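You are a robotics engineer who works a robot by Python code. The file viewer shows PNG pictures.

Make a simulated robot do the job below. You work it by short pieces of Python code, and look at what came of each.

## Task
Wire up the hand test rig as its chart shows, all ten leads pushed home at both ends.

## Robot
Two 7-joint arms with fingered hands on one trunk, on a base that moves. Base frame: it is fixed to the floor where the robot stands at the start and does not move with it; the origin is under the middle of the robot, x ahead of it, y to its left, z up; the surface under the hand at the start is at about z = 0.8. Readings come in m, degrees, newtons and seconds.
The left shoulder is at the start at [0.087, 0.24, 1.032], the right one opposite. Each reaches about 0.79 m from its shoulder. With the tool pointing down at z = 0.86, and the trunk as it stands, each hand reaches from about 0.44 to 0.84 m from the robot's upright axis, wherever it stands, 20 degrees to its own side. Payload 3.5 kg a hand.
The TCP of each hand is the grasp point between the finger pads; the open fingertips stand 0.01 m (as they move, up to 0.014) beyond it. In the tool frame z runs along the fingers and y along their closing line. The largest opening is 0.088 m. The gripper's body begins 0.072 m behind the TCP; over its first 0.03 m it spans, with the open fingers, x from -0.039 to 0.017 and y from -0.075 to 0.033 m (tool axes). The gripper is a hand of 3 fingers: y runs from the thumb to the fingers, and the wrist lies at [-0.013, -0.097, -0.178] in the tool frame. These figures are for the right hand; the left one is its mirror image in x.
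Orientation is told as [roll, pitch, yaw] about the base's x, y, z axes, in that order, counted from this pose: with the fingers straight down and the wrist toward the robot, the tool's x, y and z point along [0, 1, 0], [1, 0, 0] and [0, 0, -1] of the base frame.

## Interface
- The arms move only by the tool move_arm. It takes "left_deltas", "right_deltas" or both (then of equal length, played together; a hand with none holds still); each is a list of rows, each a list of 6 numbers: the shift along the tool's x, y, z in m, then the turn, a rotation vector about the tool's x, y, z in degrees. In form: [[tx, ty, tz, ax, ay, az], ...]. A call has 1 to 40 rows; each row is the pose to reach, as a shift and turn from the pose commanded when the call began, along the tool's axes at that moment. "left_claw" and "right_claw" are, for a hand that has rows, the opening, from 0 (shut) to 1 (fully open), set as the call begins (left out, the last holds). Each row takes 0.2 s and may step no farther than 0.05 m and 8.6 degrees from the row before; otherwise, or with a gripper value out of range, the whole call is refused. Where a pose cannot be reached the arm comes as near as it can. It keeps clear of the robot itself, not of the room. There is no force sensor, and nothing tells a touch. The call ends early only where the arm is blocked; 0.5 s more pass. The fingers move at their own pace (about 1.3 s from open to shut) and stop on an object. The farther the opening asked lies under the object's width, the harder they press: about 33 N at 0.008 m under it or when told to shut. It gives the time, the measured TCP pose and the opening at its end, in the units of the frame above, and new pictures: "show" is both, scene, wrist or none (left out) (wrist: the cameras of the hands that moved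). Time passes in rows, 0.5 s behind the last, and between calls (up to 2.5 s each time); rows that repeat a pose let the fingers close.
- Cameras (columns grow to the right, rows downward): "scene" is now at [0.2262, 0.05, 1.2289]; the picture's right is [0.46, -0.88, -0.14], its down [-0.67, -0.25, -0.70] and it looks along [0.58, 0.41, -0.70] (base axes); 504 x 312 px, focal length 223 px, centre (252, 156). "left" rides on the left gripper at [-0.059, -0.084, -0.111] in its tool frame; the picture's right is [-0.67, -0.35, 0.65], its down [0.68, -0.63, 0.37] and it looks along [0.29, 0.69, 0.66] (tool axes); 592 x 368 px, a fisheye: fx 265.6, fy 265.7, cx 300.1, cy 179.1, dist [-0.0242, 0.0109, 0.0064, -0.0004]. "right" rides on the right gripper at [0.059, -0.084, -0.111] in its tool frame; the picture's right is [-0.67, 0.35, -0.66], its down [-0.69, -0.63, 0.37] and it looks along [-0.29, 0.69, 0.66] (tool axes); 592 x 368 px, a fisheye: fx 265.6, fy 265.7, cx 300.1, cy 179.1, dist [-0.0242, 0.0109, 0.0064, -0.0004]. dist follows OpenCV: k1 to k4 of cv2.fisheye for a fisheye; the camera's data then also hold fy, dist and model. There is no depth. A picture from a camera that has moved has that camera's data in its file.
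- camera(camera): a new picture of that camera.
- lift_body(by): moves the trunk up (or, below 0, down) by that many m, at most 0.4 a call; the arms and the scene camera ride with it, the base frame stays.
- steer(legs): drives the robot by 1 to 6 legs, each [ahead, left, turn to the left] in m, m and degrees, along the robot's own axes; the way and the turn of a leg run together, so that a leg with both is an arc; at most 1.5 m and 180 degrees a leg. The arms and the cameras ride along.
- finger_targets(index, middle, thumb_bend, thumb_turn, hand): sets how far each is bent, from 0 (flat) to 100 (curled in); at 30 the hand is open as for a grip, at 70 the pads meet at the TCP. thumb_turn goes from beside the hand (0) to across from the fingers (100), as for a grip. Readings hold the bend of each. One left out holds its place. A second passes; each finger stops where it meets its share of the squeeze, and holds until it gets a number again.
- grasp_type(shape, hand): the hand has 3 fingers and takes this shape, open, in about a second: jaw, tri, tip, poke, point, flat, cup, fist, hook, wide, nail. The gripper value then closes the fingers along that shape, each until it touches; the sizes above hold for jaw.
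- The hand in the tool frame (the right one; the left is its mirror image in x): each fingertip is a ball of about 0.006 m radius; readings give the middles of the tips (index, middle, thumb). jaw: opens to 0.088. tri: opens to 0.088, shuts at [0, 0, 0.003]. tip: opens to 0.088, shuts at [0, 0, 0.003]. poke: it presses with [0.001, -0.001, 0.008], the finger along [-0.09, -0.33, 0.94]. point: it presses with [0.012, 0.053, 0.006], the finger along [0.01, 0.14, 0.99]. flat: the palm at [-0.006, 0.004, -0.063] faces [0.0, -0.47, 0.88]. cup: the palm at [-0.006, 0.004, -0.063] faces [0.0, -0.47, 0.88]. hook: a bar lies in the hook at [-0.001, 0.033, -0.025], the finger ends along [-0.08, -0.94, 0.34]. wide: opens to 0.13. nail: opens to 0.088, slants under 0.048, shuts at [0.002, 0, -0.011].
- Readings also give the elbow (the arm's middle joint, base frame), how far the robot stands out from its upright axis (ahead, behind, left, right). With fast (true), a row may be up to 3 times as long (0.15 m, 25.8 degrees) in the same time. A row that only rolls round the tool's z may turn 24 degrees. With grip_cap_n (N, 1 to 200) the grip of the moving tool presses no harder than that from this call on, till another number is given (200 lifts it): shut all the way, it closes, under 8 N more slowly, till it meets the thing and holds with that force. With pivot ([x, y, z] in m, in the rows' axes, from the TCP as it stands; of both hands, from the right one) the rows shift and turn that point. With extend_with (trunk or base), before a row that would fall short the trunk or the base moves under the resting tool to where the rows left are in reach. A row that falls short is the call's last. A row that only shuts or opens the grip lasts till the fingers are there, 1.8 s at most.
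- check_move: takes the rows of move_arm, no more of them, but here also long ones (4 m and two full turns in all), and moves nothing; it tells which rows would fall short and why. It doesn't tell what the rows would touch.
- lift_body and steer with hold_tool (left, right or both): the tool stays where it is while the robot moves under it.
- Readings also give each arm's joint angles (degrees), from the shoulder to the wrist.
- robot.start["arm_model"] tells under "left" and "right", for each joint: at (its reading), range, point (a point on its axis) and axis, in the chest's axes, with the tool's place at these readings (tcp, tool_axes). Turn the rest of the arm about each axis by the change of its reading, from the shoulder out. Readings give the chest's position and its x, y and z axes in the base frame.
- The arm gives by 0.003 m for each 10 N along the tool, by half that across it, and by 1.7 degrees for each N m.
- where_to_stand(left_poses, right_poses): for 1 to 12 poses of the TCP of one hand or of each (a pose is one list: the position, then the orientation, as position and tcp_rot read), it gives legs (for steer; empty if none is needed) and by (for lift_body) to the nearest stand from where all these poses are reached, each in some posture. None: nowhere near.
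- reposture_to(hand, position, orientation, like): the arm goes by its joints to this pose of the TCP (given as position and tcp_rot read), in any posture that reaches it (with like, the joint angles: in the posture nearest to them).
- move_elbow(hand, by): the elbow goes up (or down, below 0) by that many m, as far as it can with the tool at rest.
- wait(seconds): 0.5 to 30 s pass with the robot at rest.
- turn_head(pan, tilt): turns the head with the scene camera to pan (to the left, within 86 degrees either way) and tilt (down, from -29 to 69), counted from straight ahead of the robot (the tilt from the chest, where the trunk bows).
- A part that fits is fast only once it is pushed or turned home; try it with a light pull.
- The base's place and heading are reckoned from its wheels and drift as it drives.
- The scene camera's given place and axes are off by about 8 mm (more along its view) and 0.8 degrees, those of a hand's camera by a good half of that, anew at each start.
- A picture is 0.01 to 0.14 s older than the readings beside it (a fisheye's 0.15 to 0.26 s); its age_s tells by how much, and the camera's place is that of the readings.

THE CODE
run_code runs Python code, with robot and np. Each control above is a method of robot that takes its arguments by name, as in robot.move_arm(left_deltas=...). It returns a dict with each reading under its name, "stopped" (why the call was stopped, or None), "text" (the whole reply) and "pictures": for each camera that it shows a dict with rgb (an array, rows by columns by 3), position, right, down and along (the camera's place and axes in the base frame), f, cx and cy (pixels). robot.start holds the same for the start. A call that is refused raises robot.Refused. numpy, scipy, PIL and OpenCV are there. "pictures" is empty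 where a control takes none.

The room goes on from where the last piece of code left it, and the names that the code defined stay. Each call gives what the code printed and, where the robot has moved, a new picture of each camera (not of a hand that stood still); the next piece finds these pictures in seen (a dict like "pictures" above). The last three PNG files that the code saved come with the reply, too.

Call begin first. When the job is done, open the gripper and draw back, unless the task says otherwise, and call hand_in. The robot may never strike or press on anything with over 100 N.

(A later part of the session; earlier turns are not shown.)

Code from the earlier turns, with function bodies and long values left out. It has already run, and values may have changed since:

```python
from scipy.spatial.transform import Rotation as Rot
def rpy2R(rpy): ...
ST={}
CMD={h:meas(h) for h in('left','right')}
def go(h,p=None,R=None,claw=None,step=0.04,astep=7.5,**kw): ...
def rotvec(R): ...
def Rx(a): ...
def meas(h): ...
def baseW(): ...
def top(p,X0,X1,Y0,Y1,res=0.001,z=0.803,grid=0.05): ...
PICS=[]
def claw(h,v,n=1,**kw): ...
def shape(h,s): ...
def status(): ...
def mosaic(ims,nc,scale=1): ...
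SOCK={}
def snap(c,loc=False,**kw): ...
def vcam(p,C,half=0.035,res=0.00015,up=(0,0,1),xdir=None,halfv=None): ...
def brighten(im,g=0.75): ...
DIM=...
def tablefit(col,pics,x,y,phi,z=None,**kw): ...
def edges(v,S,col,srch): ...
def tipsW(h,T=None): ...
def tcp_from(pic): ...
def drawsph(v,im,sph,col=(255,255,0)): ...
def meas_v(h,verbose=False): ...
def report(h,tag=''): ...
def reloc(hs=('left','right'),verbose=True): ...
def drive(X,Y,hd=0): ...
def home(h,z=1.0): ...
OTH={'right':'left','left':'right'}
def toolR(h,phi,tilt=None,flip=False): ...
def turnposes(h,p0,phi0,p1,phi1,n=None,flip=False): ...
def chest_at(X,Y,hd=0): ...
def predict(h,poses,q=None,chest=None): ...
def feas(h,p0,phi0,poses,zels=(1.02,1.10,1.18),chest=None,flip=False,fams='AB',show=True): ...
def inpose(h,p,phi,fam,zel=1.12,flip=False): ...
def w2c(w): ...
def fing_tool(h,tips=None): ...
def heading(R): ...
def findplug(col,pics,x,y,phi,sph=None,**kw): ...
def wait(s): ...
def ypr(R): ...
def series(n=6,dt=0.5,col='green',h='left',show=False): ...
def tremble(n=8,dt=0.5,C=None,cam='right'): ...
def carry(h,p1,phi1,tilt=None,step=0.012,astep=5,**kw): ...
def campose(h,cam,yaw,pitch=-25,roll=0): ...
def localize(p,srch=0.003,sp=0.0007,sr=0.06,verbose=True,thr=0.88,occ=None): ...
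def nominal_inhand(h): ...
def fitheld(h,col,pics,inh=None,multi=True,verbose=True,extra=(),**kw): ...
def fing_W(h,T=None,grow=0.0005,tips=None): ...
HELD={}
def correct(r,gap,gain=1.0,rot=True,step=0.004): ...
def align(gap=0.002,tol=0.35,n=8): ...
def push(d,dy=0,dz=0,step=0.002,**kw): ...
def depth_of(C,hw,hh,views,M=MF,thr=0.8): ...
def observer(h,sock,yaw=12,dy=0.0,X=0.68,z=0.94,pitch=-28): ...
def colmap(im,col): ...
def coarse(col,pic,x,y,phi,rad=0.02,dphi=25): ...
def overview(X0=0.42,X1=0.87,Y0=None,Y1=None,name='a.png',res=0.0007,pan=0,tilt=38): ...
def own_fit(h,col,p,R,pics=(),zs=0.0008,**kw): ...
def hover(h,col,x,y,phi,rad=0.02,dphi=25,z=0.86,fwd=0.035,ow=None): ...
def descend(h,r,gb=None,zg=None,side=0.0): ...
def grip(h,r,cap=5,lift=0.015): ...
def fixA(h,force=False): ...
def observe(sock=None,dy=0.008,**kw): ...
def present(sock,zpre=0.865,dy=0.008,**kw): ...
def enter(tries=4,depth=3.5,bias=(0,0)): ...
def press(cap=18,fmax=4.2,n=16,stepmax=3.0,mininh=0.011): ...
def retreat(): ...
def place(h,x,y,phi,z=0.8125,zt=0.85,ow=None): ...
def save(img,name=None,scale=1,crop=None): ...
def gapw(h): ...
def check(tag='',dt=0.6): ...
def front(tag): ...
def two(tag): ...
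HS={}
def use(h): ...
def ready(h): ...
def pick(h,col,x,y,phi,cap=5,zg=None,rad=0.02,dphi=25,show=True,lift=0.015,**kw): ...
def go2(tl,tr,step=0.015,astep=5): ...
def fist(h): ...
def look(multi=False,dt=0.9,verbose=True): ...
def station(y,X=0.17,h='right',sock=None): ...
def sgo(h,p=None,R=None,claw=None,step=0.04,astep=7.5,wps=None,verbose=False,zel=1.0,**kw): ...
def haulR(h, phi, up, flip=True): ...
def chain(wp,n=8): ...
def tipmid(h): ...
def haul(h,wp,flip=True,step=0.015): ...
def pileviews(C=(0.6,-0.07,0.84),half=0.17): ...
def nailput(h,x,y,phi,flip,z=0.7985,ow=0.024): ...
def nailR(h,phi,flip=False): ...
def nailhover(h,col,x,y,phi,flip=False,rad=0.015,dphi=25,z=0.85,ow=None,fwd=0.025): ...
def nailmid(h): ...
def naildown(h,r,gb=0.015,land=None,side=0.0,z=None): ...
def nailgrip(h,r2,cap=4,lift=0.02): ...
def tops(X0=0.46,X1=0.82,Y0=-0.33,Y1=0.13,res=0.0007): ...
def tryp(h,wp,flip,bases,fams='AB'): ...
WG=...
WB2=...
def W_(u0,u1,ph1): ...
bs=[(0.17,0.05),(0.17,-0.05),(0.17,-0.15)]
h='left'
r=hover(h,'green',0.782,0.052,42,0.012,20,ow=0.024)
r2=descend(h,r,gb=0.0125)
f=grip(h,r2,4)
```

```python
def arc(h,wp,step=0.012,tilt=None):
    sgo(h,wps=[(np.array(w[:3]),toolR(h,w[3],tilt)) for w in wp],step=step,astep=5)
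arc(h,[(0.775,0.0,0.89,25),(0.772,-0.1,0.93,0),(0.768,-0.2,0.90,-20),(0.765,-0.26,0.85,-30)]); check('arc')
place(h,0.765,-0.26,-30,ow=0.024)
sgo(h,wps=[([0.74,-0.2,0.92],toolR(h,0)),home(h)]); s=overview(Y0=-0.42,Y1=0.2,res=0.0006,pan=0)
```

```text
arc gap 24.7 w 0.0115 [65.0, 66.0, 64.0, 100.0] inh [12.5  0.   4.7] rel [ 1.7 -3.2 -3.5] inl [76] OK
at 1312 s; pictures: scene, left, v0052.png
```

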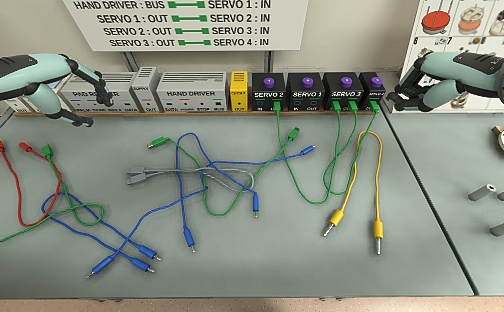

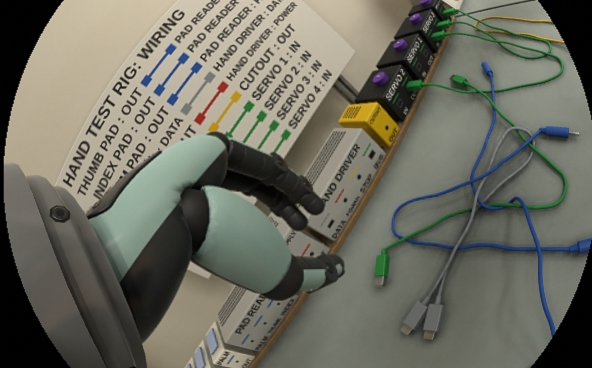

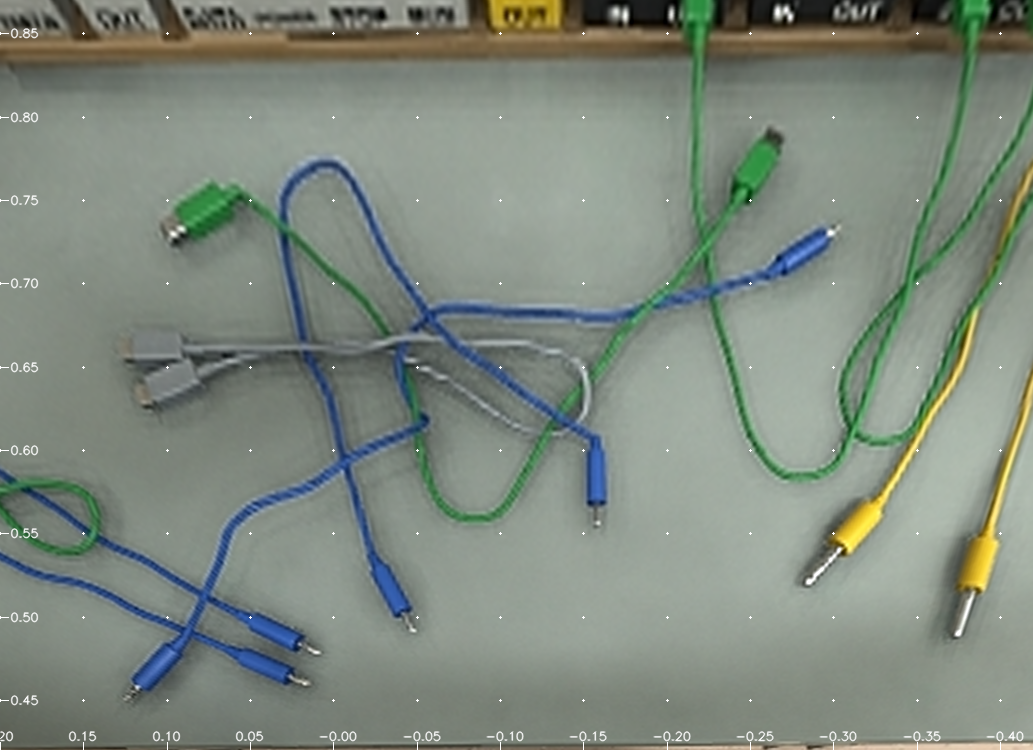

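```python
WB=[(0.585,-0.158,0.795,180,0),(0.61,-0.10,0.90,160,0),(0.68,0.03,0.96,90,0),(0.75,0.17,0.88,20,0),(0.825,0.206,0.828,0,0)]
tryp('right',WB,False,[(0.17,0.1),(0.17,0.2),(0.17,0.27),(0.17,0.33)],fams='B')
print(SOCK)
```

```text
Traceback (most recent call last):
  File "code143", line 4, in tryp
    o=feas(h,np.array(wp[0][:3]),wp[0][3],ps,flip=flip,chest=chest_at(bx,by),fams=fams,show=False)
                                                             ~~~~~~~~^^^^^^^
  File "code37", line 3, in chest_at
    b=baseW(); c,C=chestT(); Rr=Rz(hd-b[2]); return Rr@(c-[b[0],b[1],0])+[X,Y,0],Rr@C
  File "code13", line 13, in baseW
    x,y,a=ST['robot x, y, heading']; p=toW([x,y,0]); return np.array([p[0],p[1],a+np.degrees(np.arctan2(WB['R'][1,0],WB['R'][0,0]))])
                                       ~~~^^^^^^^^^
  File "code13", line 6, in toW
    def toW(p): return WB['R']@np.array(p,float)+WB['t']
                       ~~^^^^^
TypeError: list indices must be integers or slices, not str
at 1312 s; pictures: none, as the robot has not moved
```

```python
WPB=WB
q=PICS[-1]; pw,Rw=q['tcp']['left']
Rb=rpy2R(ST['left_tcp_rot']); pb=np.array(ST['left_position'])
Rr=Rw@Rb.T; WB=dict(R=Rr,t=pw-Rr@pb); print(WB)
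print(meas('right')[0]-q['tcp']['right'][0], baseW())
```

```text
{'R': array([[ 0.956 ,  0.2934, -0.    ],
       [-0.2934,  0.956 , -0.    ],
       [-0.    ,  0.    ,  1.    ]]), 't': array([-0.0004, -0.2188, -0.    ])}
[ 0. -0.  0.] [ 0.1685 -0.1485  0.3391]
at 1312 s; pictures: none, as the robot has not moved
```

```python
tryp('right',WPB,False,[(0.17,0.1),(0.17,0.2),(0.17,0.27),(0.17,0.33)],fams='B')
tryp('right',WPB[:3],False,[(0.17,0.0),(0.17,0.1),(0.17,0.2)],fams='B')
```

```text
right flip False (0.17, 0.1) [('B', 1.02, 0.017, 1), ('B', 1.1, 0.018, 5), ('B', 1.18, 0.016, 9)]
right flip False (0.17, 0.2) [('B', 1.1, 0.0, 1), ('B', 1.18, 0.0, 7)]
right flip False (0.17, 0.27) [('B', 1.1, 0.0, 1), ('B', 1.18, 0.0, 3)]
right flip False (0.17, 0.33) [('B', 1.02, 0.199, 1), ('B', 1.1, 0.0, 1), ('B', 1.18, 0.0, 3)]
right flip False (0.17, 0.0) [('B', 1.02, 0.0, 1), ('B', 1.1, 0.0, 10), ('B', 1.18, 0.0, 24)]
right flip False (0.17, 0.1) [('B', 1.02, 0.0, 1), ('B', 1.1, 0.0, 5), ('B', 1.18, 0.0, 16)]
right flip False (0.17, 0.2) [('B', 1.1, 0.0, 1), ('B', 1.18, 0.0, 7)]
at 1312 s; pictures: none, as the robot has not moved
```

```python
fist('left'); station(0.17,h='right'); h='right'
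shape(h,'nail'); claw(h,w2c(0.021),n=3,verbose=False)
sgo(h,[0.66,-0.08,1.0],None)
inpose(h,np.array([0.60,-0.12,0.95]),180,'B',1.2)
r=nailhover(h,'blue',0.585,-0.158,180)
save(mosaic(r['ims']+[brighten(top(r['pic'],0.52,0.68,-0.24,-0.06,0.0003,z=0.806))],2)); status()
```

```text
loc right 549 n 71 / 71 face 36 med 0.08 d mm [1.9 5.2 0.5] deg [-0.03  0.08 -0.01] sd [0.04 0.12 0.1 ]
reloc: base [0.1724 0.1613 0.0391] -> [0.1744 0.1666 0.0258]
right [ 0.6001 -0.1194  0.9486] [ -3.9   0.  -89.8] [138.0, 77.8, -110.0, 126.7, -130.1, 138.2, -77.4] [ 0.4625 -0.2688  1.2045]
fit blue p [ 0.5735 -0.1615  0.8084] ypr [-178.7    1.3   -0. ] sd mm [0.21 0.42 0.73] deg [0.05 2.26 1.31] inl [110] of [112] {}
score 0.77
left [0.6541 0.3906 1.    ] [  0.2 -15.  -25.1] cmderr [-0.3  1.7  0.4] w 0.0002 fist q [96.1, 107.1, -60.4, 138.1, 95.8, -54.9, 58.8] elb [0.342 0.683 1.137]
right [ 0.5578 -0.1592  0.8506] [ -0.2  -0.2 -90. ] cmderr [-2.2 -1.2  0.6] w 0.023 nail q [121.5, 85.3, -112.3, 141.3, -141.1, 125.8, -57.5] elb [ 0.449 -0.307  1.151]
base [0.1744 0.1666 0.0258] chest [0.2341 0.1653 1.0394] t 1333.9
at 1334 s; pictures: scene, right, left, v0053.png
```

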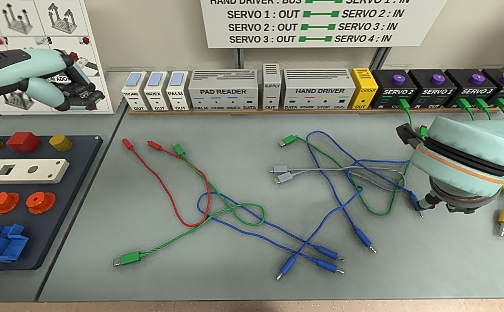

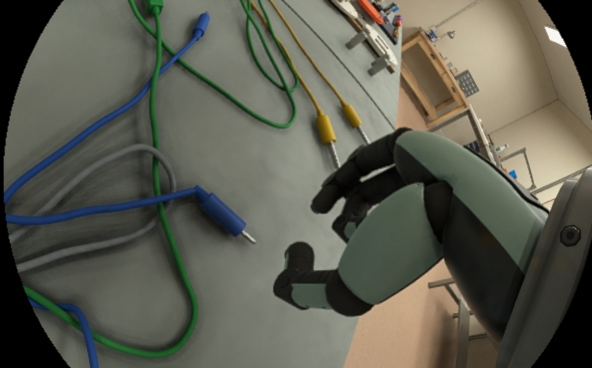

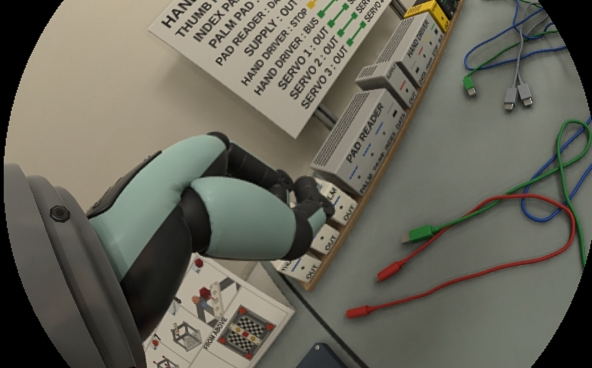

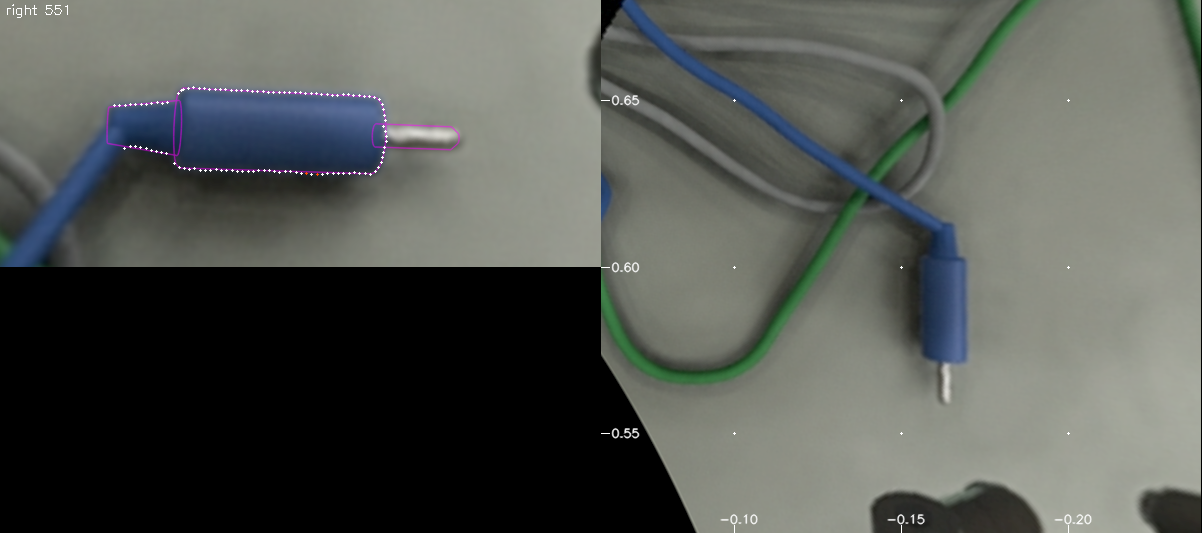

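```python
r2=naildown(h,r,gb=0.016); f=nailgrip(h,r2,cap=3.5)
haul(h,[(0.60,-0.135,0.89,165,0),(0.65,-0.09,0.99,120,0)],flip=False,step=0.015); ims=[tops(0.46,0.84,-0.25,0.3)]
assert ST[h+'_gripper_width']>0.005
haul(h,[(0.70,0.0,1.03,70,0),(0.73,0.10,1.01,35,0)],flip=False,step=0.015); ims+=[brighten(snap('left')['rgb'])]
save(mosaic(ims,2))
```

```text
fit blue p [ 0.5732 -0.1602  0.8085] ypr [-178.2    1.5   -0. ] sd mm [0.46 0.57 0.72] deg [0.01 2.51 1.83] inl [66] of [71] {}
xy err [-0.2  1.7  0. ]
down [ 0.5885 -0.1601  0.7951] [[0.0016, 0.018, -0.0104], [-0.0064, -0.0033, -0.0395], [0.0012, -0.0181, -0.0121]]
w 0.0087 [[0.0032, 0.009, -0.0115], [-0.0061, -0.0032, -0.045], [0.0025, -0.0131, -0.0123]] centre [ -0.   -2.2 -12.6] [-176.6    2.5   -0. ] [59] [59]
w 0.0086 [[0.0032, 0.009, -0.0115], [-0.0061, -0.0032, -0.045], [0.0025, -0.0131, -0.0123]] [137.6, 64.3, -114.0, 92.4, -109.8, 150.1, -46.7]
w 0.0086 [[0.0033, 0.0081, -0.0102], [-0.0061, -0.0032, -0.045], [0.0025, -0.0131, -0.0123]] [123.2, 48.1, -88.9, 65.4, -65.8, 107.7, 64.4]
at 1352 s; pictures: scene, right, v0054.png
```

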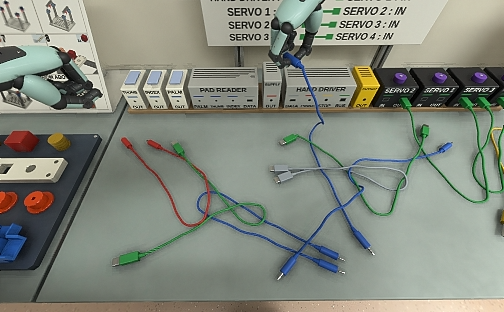

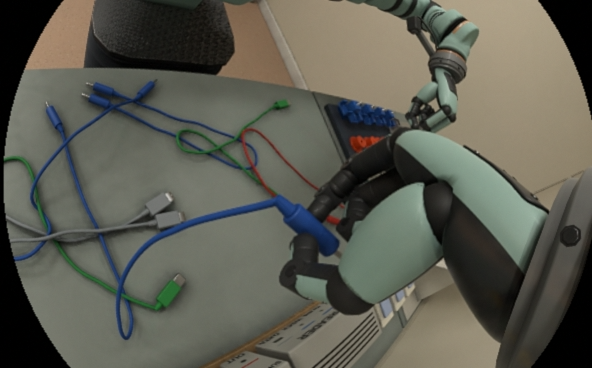

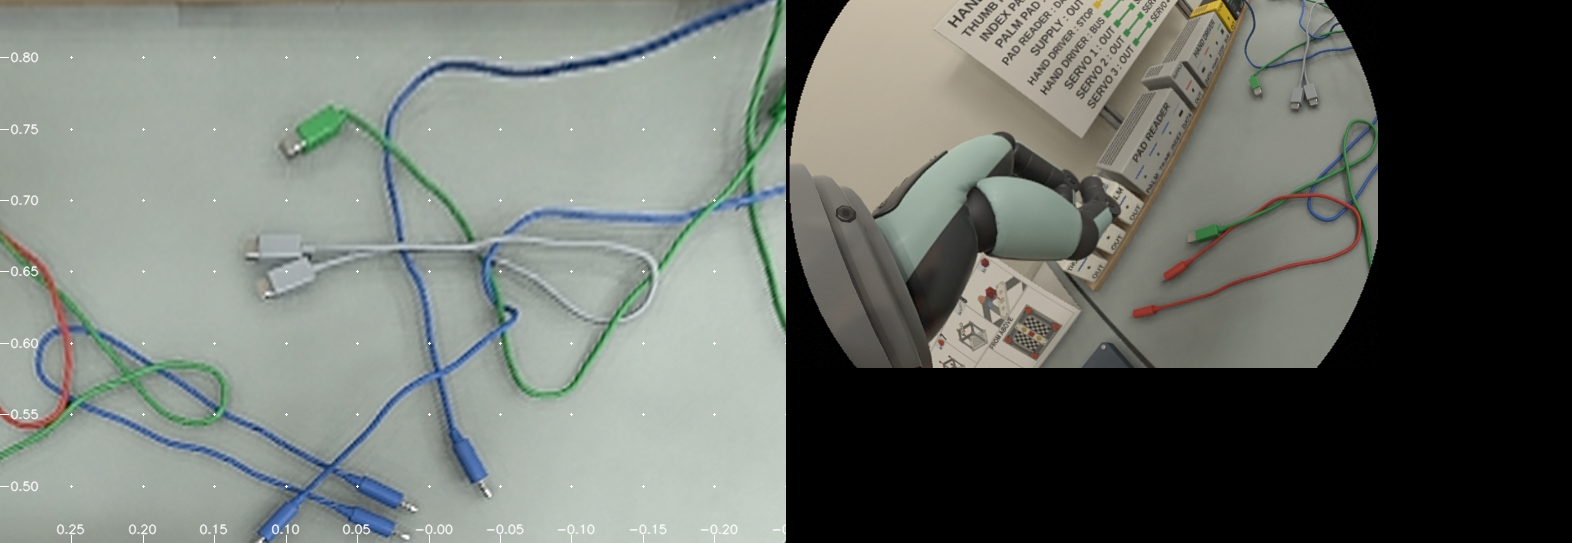

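```python
def refit(tag='',multi=True):
    h=HELD['h']; wait(0.6); a=snap(h); f=fitheld(h,HELD['col'],[a],HELD['inh'],multi=multi,verbose=False); HELD['inh']=inh=f['inh']
    print(tag,'w',ST[h+'_gripper_width'],'centre',((inh[0]-inh[1][:,0]*0.015)*1e3).round(1),'axis',inh[1][:,0].round(2),'ypr',ypr(f['R']).round(1),f['ninl'],f['n']); return f
def present2(sock,gap=0.015,dy=0.008,obs=True,**kw):
    h=HELD['h']; o=OTH[h]; HELD['sock']=sock; D=DIM[HELD['col']]; pi,Ri=HELD['inh']
    R0=toolR(h,0,tilt=0 if ST[h+'_shape']=='nail' else None); ax=R0@Ri[:,0]
    if D['box']: R=Ri.T
    else:
        v=np.cross(ax,[1,0,0]); R=Rot.from_rotvec(v/max(np.linalg.norm(v),1e-9)*np.arccos(np.clip(ax[0],-1,1))).as_matrix()@R0
    print('hand turn',np.degrees(rotvec(R@R0.T)).round(1))
    p=SOCK[sock]-[D['Lt']+gap,0,0]-R@pi
    if obs: fixA(o)
    sgo(h,wps=[(p+[-0.025,0,0.015],R),(p,R)],step=0.012,astep=5)
    if obs: observe(sock,dy,**kw)
    return look(multi=True)
haul(h,[(0.765,0.17,0.95,20,0),(0.775,0.215,0.88,5,0)],flip=False,step=0.012); f=refit()
save(mosaic([tops(0.6,0.85,-0.1,0.35)]+f['ims'],2))
```

```text
w 0.0079 [[0.0033, 0.0081, -0.0102], [-0.0061, -0.0032, -0.045], [0.0025, -0.0131, -0.0123]] [112.4, 33.6, -88.3, 63.2, -65.4, 67.7, 107.9]
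 w 0.0079 centre [  0.7  -2.9 -13.1] axis [-1.    0.09  0.04] ypr [10.2  2.  -0.1] [57] [58]
at 1357 s; pictures: scene, right, v0055.png
```

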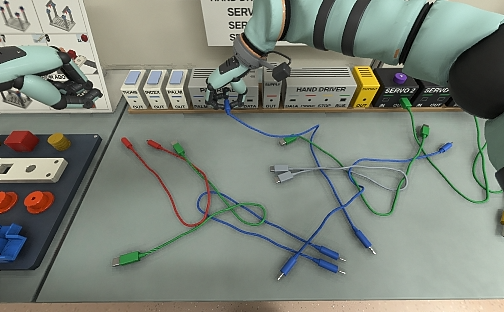

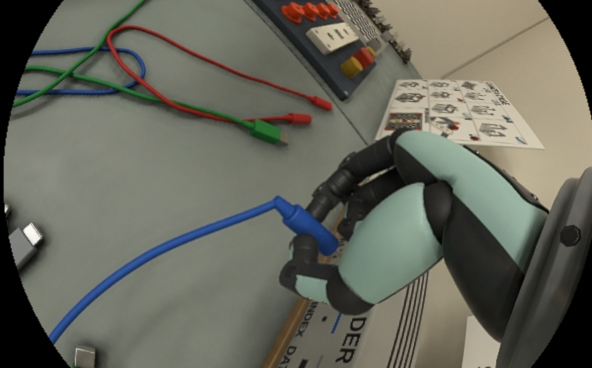

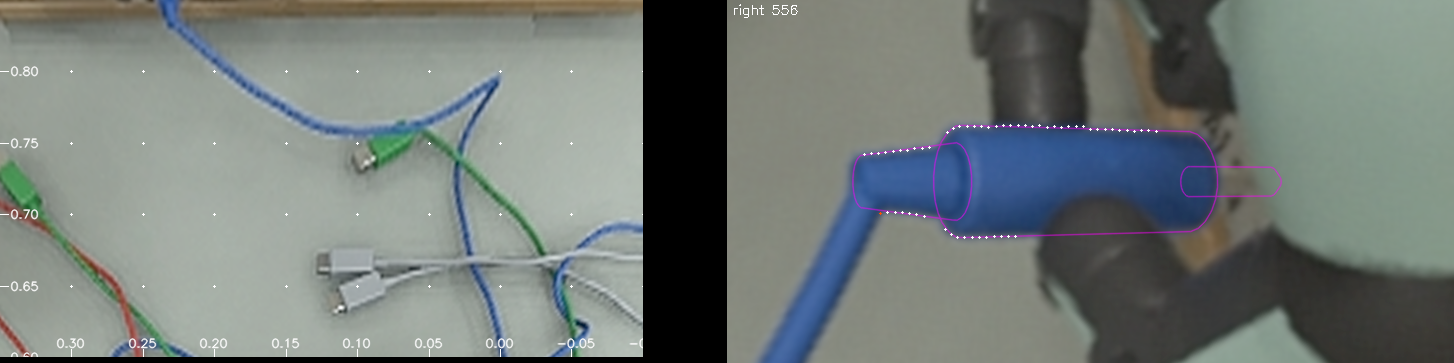

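```python
r=present2('rINDEX'); a,b=HELD['pics']
save(mosaic(r['ims']+[brighten(vcam(b,SOCK['rINDEX']-[0.015,0,0],0.06,0.0002)['rgb'])],2)); status()
```

```text
hand turn [ 0.  -2.1 -5. ]
tip [-15.73  -2.76   0.35] ypr [-4.6 -3.1  0. ] gap 28.7 inh [-14.6  -1.6 -11.5] hand-cmd [-1.1 -1.8  0.7] inl [60, 52] [61, 64] loc 6 25 w 0.0071
left [0.7846 0.2944 0.8776] [ -0.2 -27.8  11.9] cmderr [-0.7  0.3  0.9] w 0.0002 fist q [91.2, 55.1, -75.6, 119.7, 57.3, -113.9, 136.1] elb [0.557 0.552 1.029]
right [0.8077 0.2095 0.8294] [-1.8  0.  85.2] cmderr [-0.7  0.4  1.5] w 0.0071 nail q [107.6, 31.3, -90.2, 59.5, -67.3, 57.3, 116.1] elb [ 0.597 -0.085  1.061]
base [0.1744 0.1666 0.0258] chest [0.2372 0.1657 1.0372] t 1364.0
at 1364 s; pictures: scene, right, left, v0056.png
```

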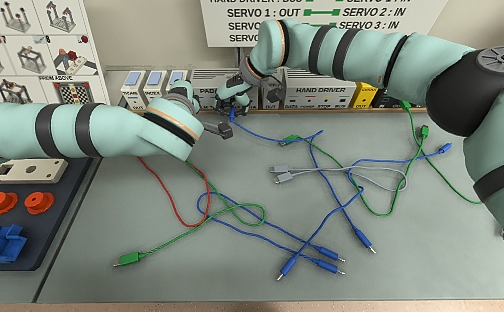

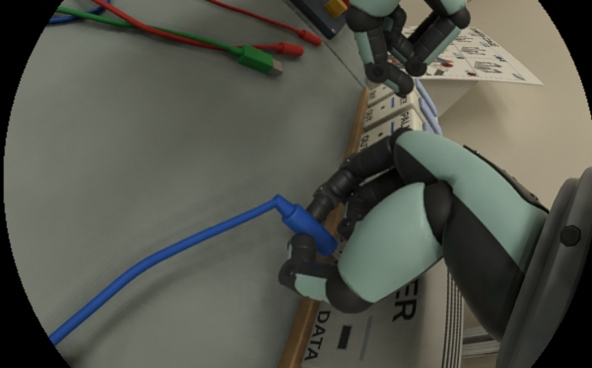

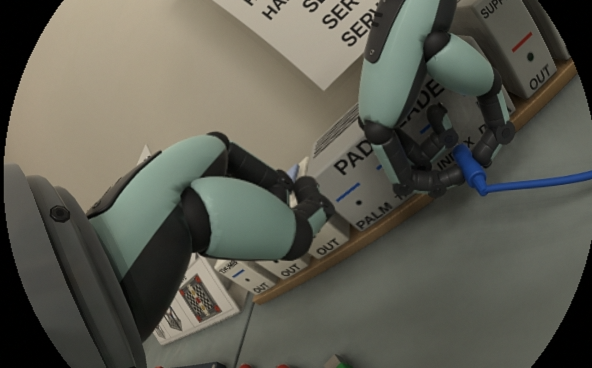

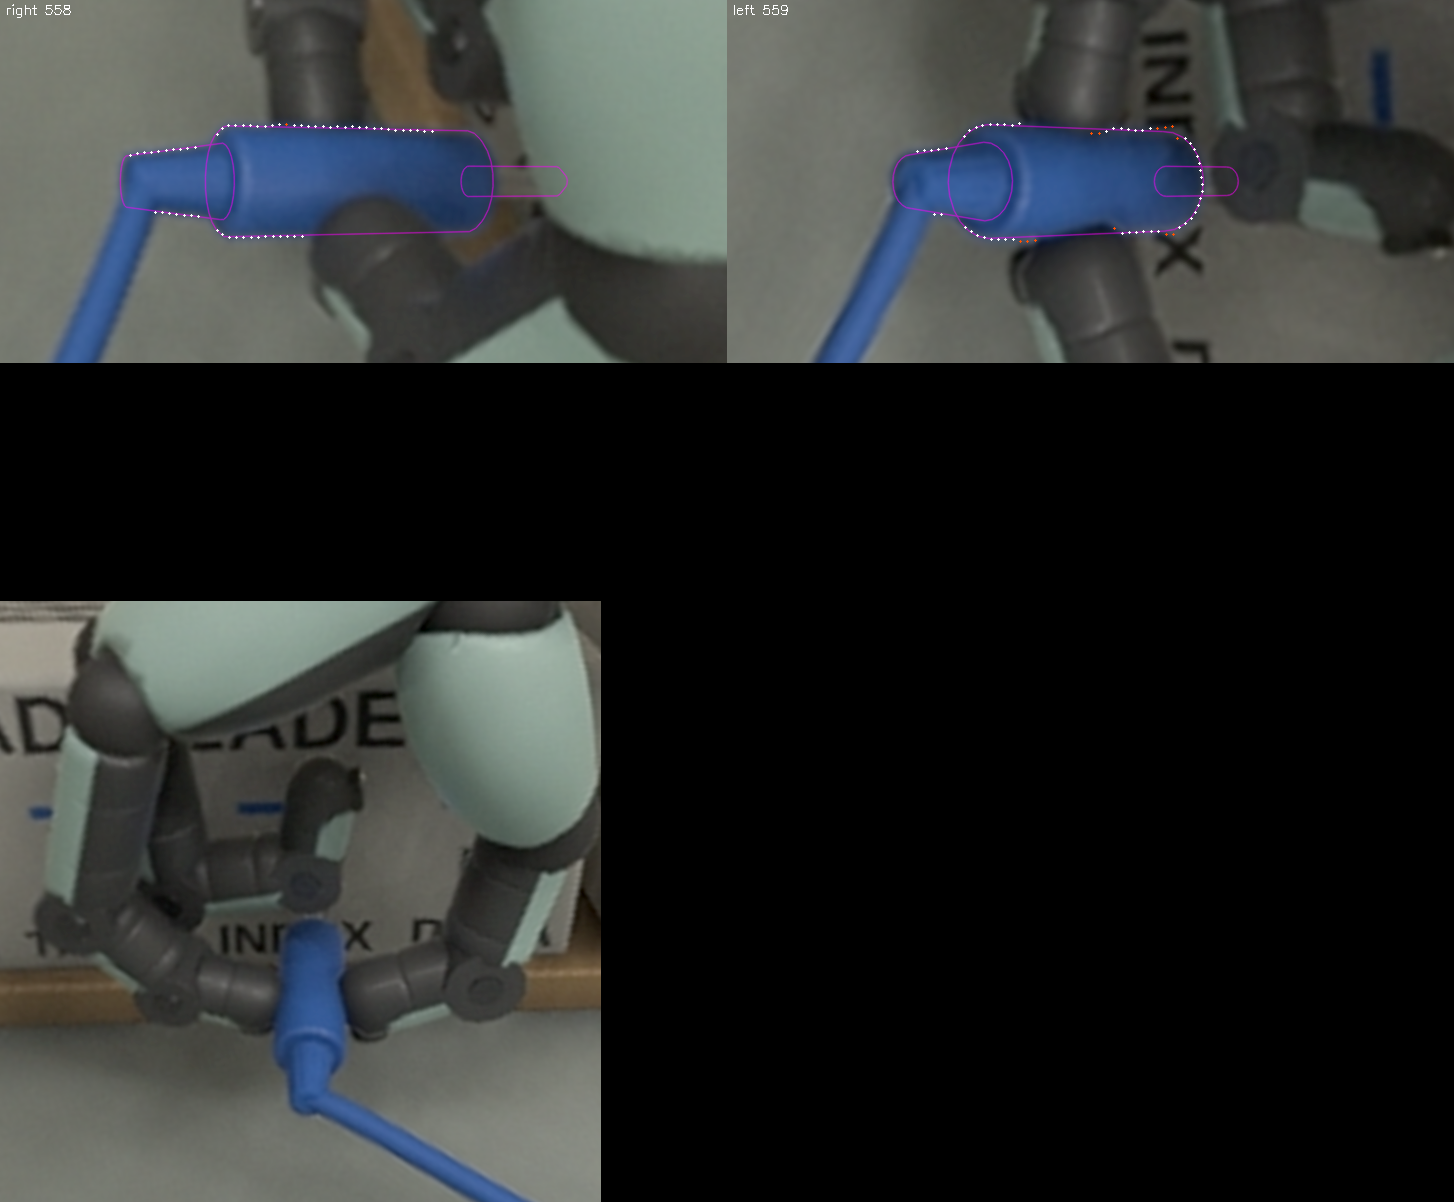

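```python
ok=enter(tries=2,depth=4.5); print(ok); a,b=HELD['pics']
save(mosaic(HELD['r']['ims'],2))
```

```text
tip [-5.7  -0.22 -0.51] ypr [-0.8 -0.7 -0.2] gap 18.7 inh [-14.6  -1.8 -11.8] hand-cmd [-1.8 -1.5 -0.4] inl [61, 55] [62, 59] loc 5 28 w 0.0071
tip [-1.04  1.5   0.27] ypr [-0.  -0.8 -0.2] gap 14.0 inh [-14.8  -1.5 -12.5] hand-cmd [-1.  -0.4 -0.6] inl [61, 49] [61, 60] loc 3 26 w 0.0077
tip [-1.34 -0.95 -0.41] ypr [-0.  -0.9 -0.2] gap 14.3 inh [-14.9  -1.5 -12.5] hand-cmd [-0.4 -1.4 -1.1] inl [60, 52] [61, 59] loc 4 28 w 0.0077
tip [-2.36 -1.04 -0.14] ypr [-0.  -0.8 -0.2] gap 15.4 inh [-14.8  -1.4 -12.4] hand-cmd [-0.7 -2.2 -0.9] inl [60, 52] [61, 58] loc 5 27 w 0.0077
tip [-1.27 -0.03  1.31] ypr [ 0.1 -0.7 -0.2] gap 14.3 inh [-14.8  -1.2 -12.3] hand-cmd [-0.1 -2.1  0.6] inl [61, 52] [61, 59] loc 6 27 w 0.0077
tip [-2.82  0.76 -0.86] ypr [-0.  -0.6 -0.1] gap 15.8 inh [-14.9  -1.4 -12.3] hand-cmd [-0.9 -1.2 -0.3] inl [61, 49] [61, 58] loc 4 28 w 0.0077
tip [-1.52  0.68 -0.62] ypr [-0.  -0.6 -0.2] gap 14.5 inh [-14.8  -1.4 -12.4] hand-cmd [-0.4 -0.7 -0.7] inl [61, 51] [61, 59] loc 5 28 w 0.0077
tip [-2.06  0.46 -0.08] ypr [ 0.  -0.7 -0.2] gap 15.1 inh [-14.9  -1.4 -12.3] hand-cmd [-0.5 -0.5 -0.6] inl [61, 51] [61, 58] loc 5 28 w 0.0077
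tip [-2.05  0.43 -0.15] ypr [ 0.  -0.7 -0.2] gap 15.0 inh [-14.9  -1.4 -12.3] hand-cmd [-0.5 -0.2 -0.7] inl [61, 51] [61, 58] loc 5 28 w 0.0077
tip [ 3.14 -0.01  0.9 ] ypr [ 0.2 -2.5 -0.2] gap 9.9 inh [-13.8  -1.3 -12.9] hand-cmd [-1.8 -0.6 -0.7] inl [61, 45] [64, 59] loc 8 29 w 0.0077
True
at 1379 s; pictures: scene, right, v0057.png
```

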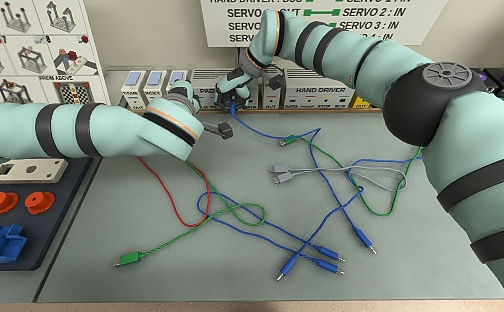

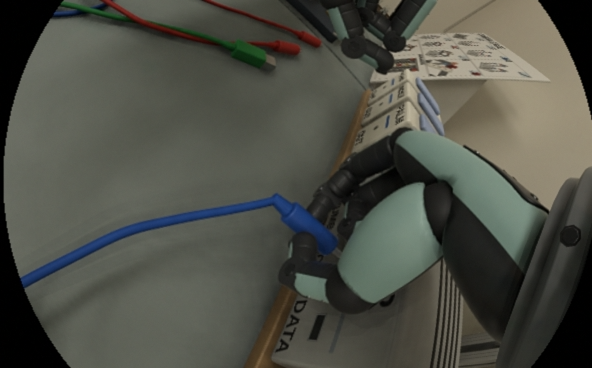

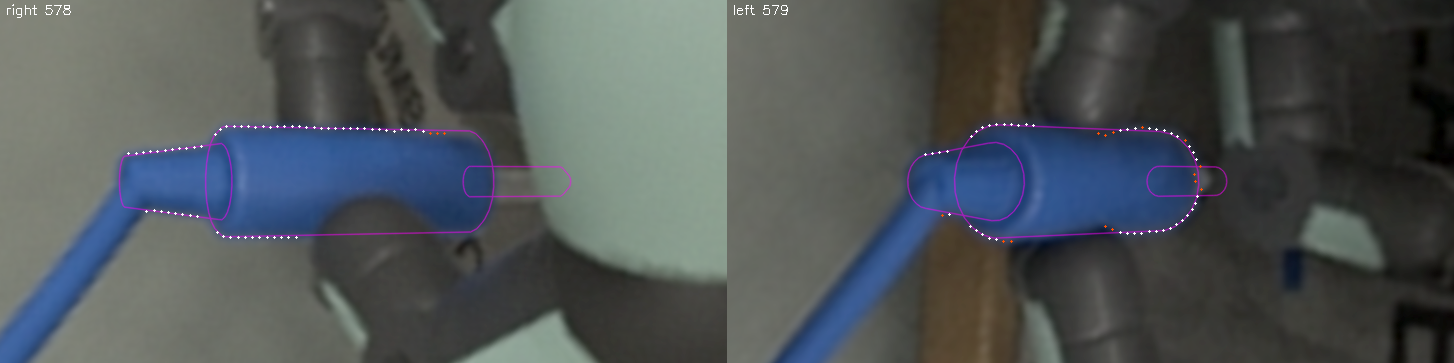

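```python
r=push(3,0,0.3); r=push(3); save(mosaic(HELD['r']['ims'],2))
```

```text
tip [ 4.01 -0.02  0.75] ypr [ 1.8  0.9 -0.2] gap 9.0 inh [-11.4  -1.1 -11.9] hand-cmd [-1.5 -1.2  0.5] inl [67, 43] [68, 52] loc 7 28 w 0.0078
tip [5.16 0.04 0.81] ypr [ 3.1 -0.2 -0.2] gap 7.8 inh [-10.1  -1.3 -11.6] hand-cmd [-2.  -1.3  0.6] inl [72, 38] [72, 56] loc 4 29 w 0.0076
at 1383 s; pictures: scene, right, v0058.png
```

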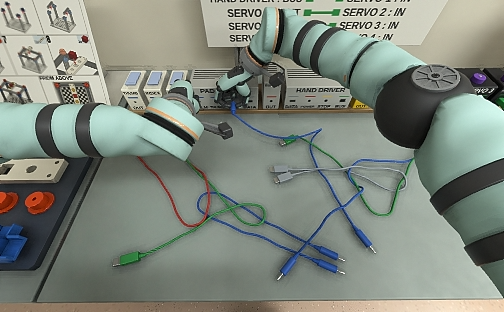

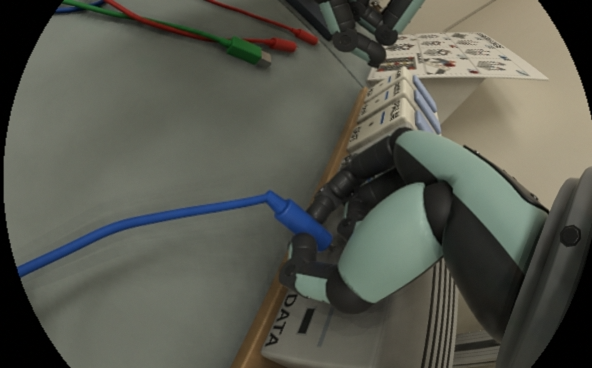

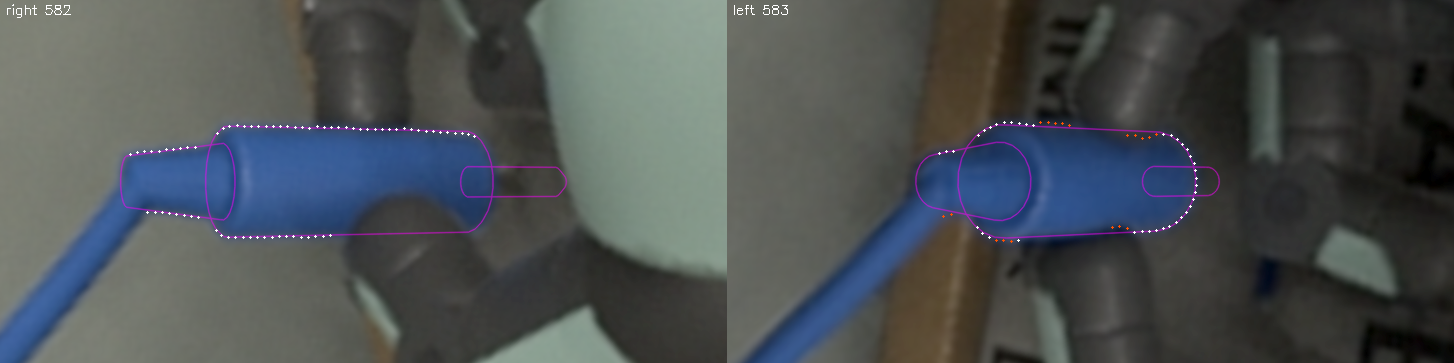

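```python
claw(h,w2c(0.0135),n=3,verbose=False); r=look(multi=True); wait(1); r=look()
save(mosaic(r['ims'],2))
```

```text
tip [5.19 0.11 0.88] ypr [ 3.2 -2.  -0.2] gap 7.8 inh [ -9.8  -0.9 -10.9] hand-cmd [-1.7 -1.6  1. ] inl [82, 64] [83, 75] loc 4 27 w 0.0146
tip [5.17 0.05 0.88] ypr [ 3.1 -2.  -0.2] gap 7.8 inh [ -9.8  -1.  -10.9] hand-cmd [-1.7 -1.6  1. ] inl [82, 65] [83, 76] loc 4 27 w 0.0146
at 1387 s; pictures: scene, right, v0059.png
```

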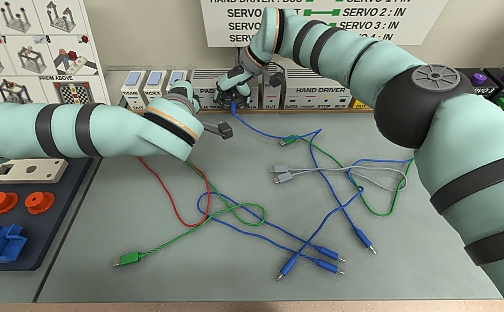

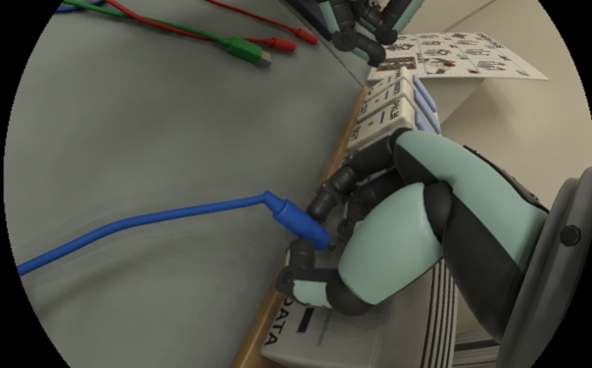

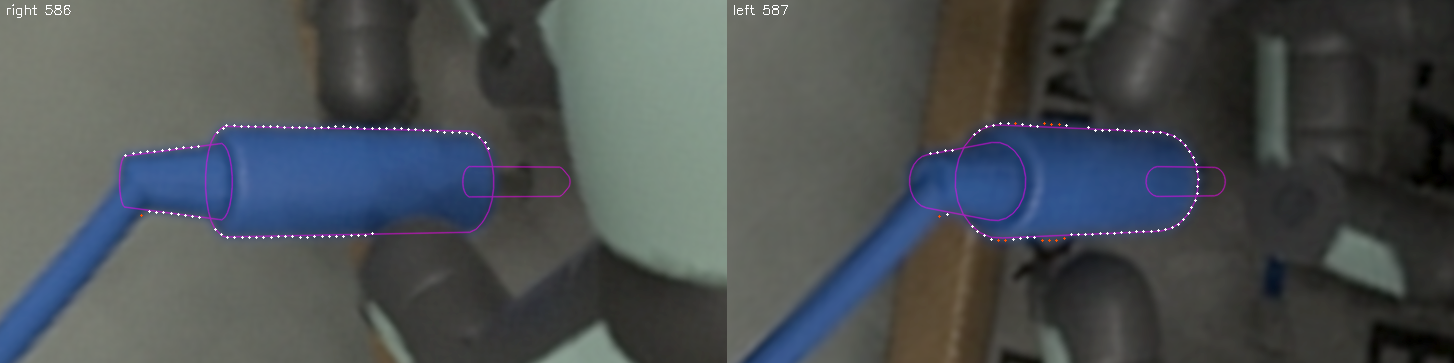

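```python
def regrasp(gb=0.018,zc=0.002):
    h=HELD['h']; D=DIM[HELD['col']]; r=HELD['r']; p,Rp=r['p'].copy(),r['R'].copy()
    claw(h,w2c(D['W']+0.011),n=3,verbose=False); wait(0.3)
    go(h,CMD[h][0]+[-0.008,0,0.0],None,step=0.004,verbose=False)
    go(h,CMD[h][0]+[-0.012,0,0.045],None,step=0.012,verbose=False)
    shape(h,'tri'); claw(h,w2c(D['W']+0.010),n=7,verbose=False)
    R=toolR(h,0); g=p-Rp[:,0]*gb-R[:,2]*zc
    sgo(h,g+[0,0,0.02],R,step=0.012); wait(0.5); off=meas(h)[0]-CMD[h][0]; off[2]*=0.5
    go(h,g-off*0.7,R,step=0.006,verbose=False); wait(0.6)
    T=meas(h); HELD['inh']=(T[1].T@(p-T[0]),T[1].T@Rp); r=look(multi=True)
    for k in range(2):
        c=r['T'][1].T@(r['p']-r['R'][:,0]*gb-r['T'][0]); e=c-[0,0,zc]; print('grip point err',(e*1e3).round(1))
        if np.abs(e[1:]).max()<0.0008: break
        go(h,CMD[h][0]+r['T'][1]@e*0.8,None,step=0.003,verbose=False); T=meas(h); HELD['inh']=(T[1].T@(r['p']-T[0]),T[1].T@r['R']); r=look()
    HELD['b0']=(r['T'][0]-CMD[h][0])[0]*1e3
    claw(h,0,n=5,grip_cap_n=5,verbose=False); return look()
r=regrasp(); save(mosaic(r['ims'],2))
```

```text
tip [ 5.01 -0.08  0.76] ypr [ 3.  -1.8 -0.2] gap 8.0 inh [-19.7   3.5   2.3] hand-cmd [-1.4 -1.5 -0.1] inl [69, 68] [76, 78] loc 7 35 w 0.0226
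grip point err [-1.8  2.5 -0.4]
tip [ 5.14 -0.02  0.83] ypr [ 3.  -2.  -0.3] gap 7.8 inh [-18.2   1.5   1.6] hand-cmd [-1.1 -1.5 -1.1] inl [76, 68] [78, 77] loc 7 36 w 0.0226
grip point err [-0.3  0.5 -1. ]
tip [ 4.99 -0.04  0.86] ypr [ 3.1 -1.9 -0.3] gap 8.0 inh [-17.3   1.1   3.3] hand-cmd [-0.6 -1.5  0. ] inl [79, 69] [80, 78] loc 8 37 w 0.0226
tip [4.98 0.08 1.13] ypr [ 2.5 -3.9 -0.3] gap 8.0 inh [-17.1   1.1   3.3] hand-cmd [-0.5 -1.3 -0.2] inl [61, 52] [62, 68] loc 10 37 w 0.006
at 1404 s; pictures: scene, right, v0060.png
```

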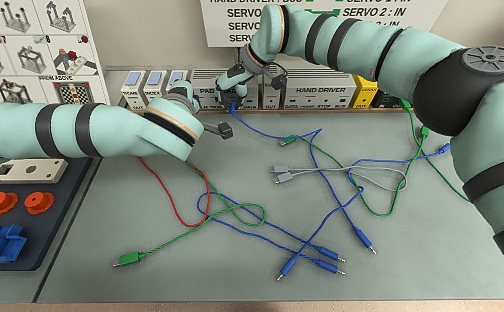

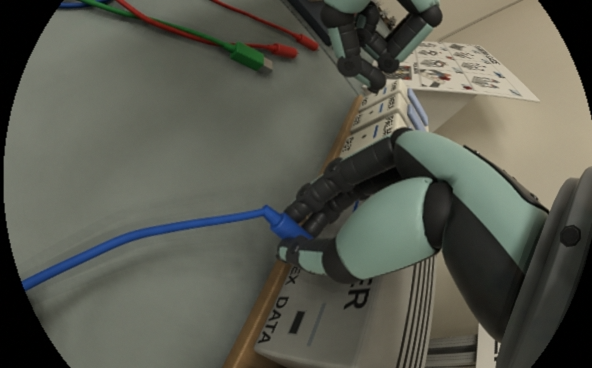

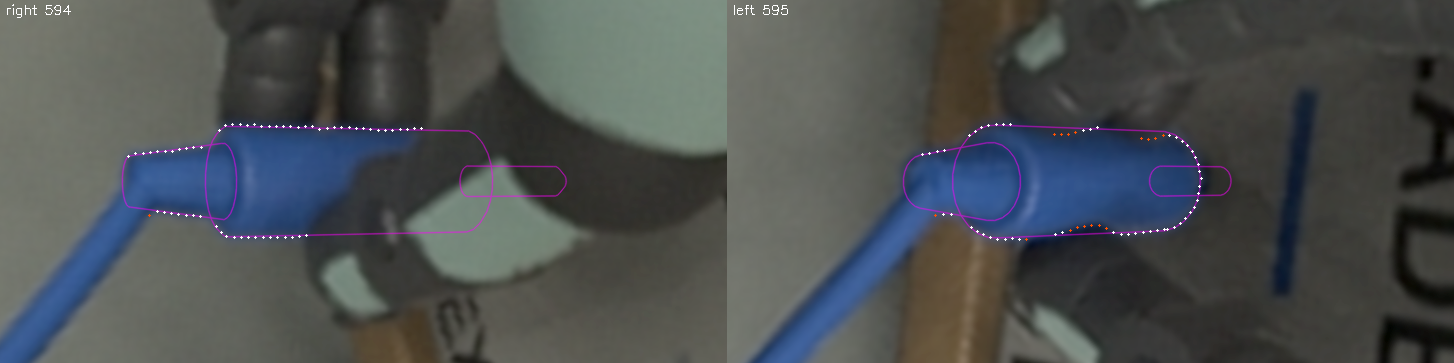

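```python
g=press(cap=16,fmax=4.0); print(g); save(mosaic(HELD['r']['ims'],2))
```

```text
tip [4.92 0.06 1.22] ypr [ 1.7 -3.5 -0.2] gap 8.1 inh [-17.2   1.1   3.2] hand-cmd [-0.6 -1.1 -0.1] inl [58, 40] [59, 58] loc 11 39 w 0.0068
tip [4.99 0.05 1.22] ypr [ 1.2 -2.6 -0.2] gap 8.0 inh [-16.9   1.1   3.4] hand-cmd [-3.2 -1.4 -0.4] inl [57, 41] [58, 54] loc 11 39 w 0.0072
tip [ 7.55 -0.07  1.06] ypr [-0.4  0.2 -0.2] gap 5.4 inh [-16.    0.6   4.3] hand-cmd [-2.9 -0.9  0.5] inl [53, 35] [57, 50] loc 11 41 w 0.0067
tip [ 8.05 -0.05  1.08] ypr [ 0.8  0.6 -0.1] gap 4.9 inh [-15.2   0.8   4.6] hand-cmd [-4.6 -1.3  1. ] inl [54, 38] [58, 52] loc 11 41 w 0.0057
tip [12.35  0.09  0.76] ypr [ 0.4  1.1 -0.1] gap 0.6 inh [-15.1   0.9   5.2] hand-cmd [-3.2 -1.3  1.5] inl [55, 31] [58, 47] loc 9 40 w 0.0056
tip [12.53  0.07  0.8 ] ypr [-0.2  0.2 -0.1] gap 0.5 inh [-14.8   0.6   4.8] hand-cmd [-4.4 -0.9  1.1] inl [59, 36] [60, 49] loc 10 40 w 0.0056
bottomed, gap 0.47 defl 3.8
tip [12.33  0.07  0.72] ypr [ 0.3 -0.4 -0.2] gap 0.7 inh [-14.4   0.8   4.7] hand-cmd [-1.2 -1.3  0.8] inl [83, 72] [84, 74] loc 7 37 w 0.0193
0.6650809120750667
at 1416 s; pictures: scene, right, v0061.png
```

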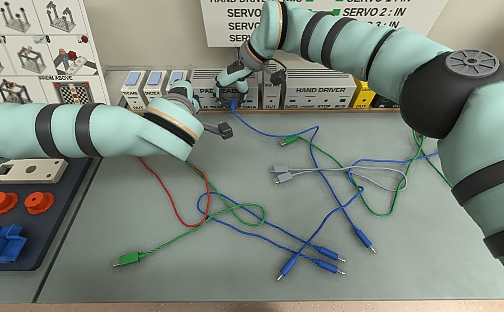

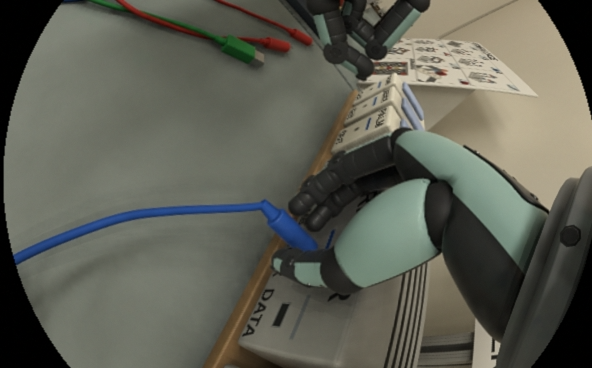

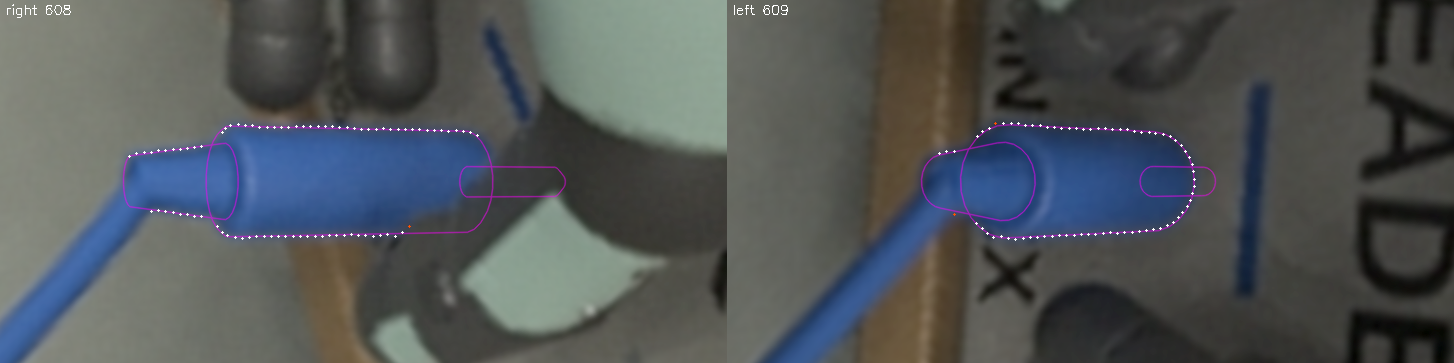

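```python
f=retreat(); HELD.clear(); HS.clear()
fixA('right',True); fist('right')
GP=[]
for hh,cam,yw,pt in (('left',[0.58,0.15,0.93],-10,-8),('left',[0.66,0.22,0.93],-70,-8)):
    p_,R_=campose(hh,cam,yw,pt); print(p_)
    sgo(hh,p_+[0,0,0.03],R_); sgo(hh,p_,R_); wait(0.9); GP.append(snap(hh,True))
save(mosaic([brighten(vcam(q,[0.655,0.10,0.805],0.05,0.00015,xdir=(0,1,0))['rgb']) for q in GP],2))
```

```text
SEATED rINDEX [-0.18 -0.04  0.42] [ 0.1 -0.6 -0.2] [61, 72] [62, 74]
right [ 0.6542 -0.0541  1.0005] [  0.2 -15.   24.8] [60.9, 99.9, -21.2, 136.7, 97.1, -64.3, 62.2] [ 0.3655 -0.3577  1.1069]
[0.679  0.1895 0.8296]
loc left 612 n 61 / 62 face 46 med 0.05 d mm [-2.  -0.9  0.1] deg [-0.05 -0.06  0.04] sd [0.08 0.16 0.15]
[0.7437 0.154  0.8296]
loc left 613 n 49 / 49 face 12 med 0.11 d mm [-1.6  0.1 -0.2] deg [-0.12 -0.08  0.04] sd [0.17 0.09 0.17]
at 1434 s; pictures: scene, right, left, v0062.png
```

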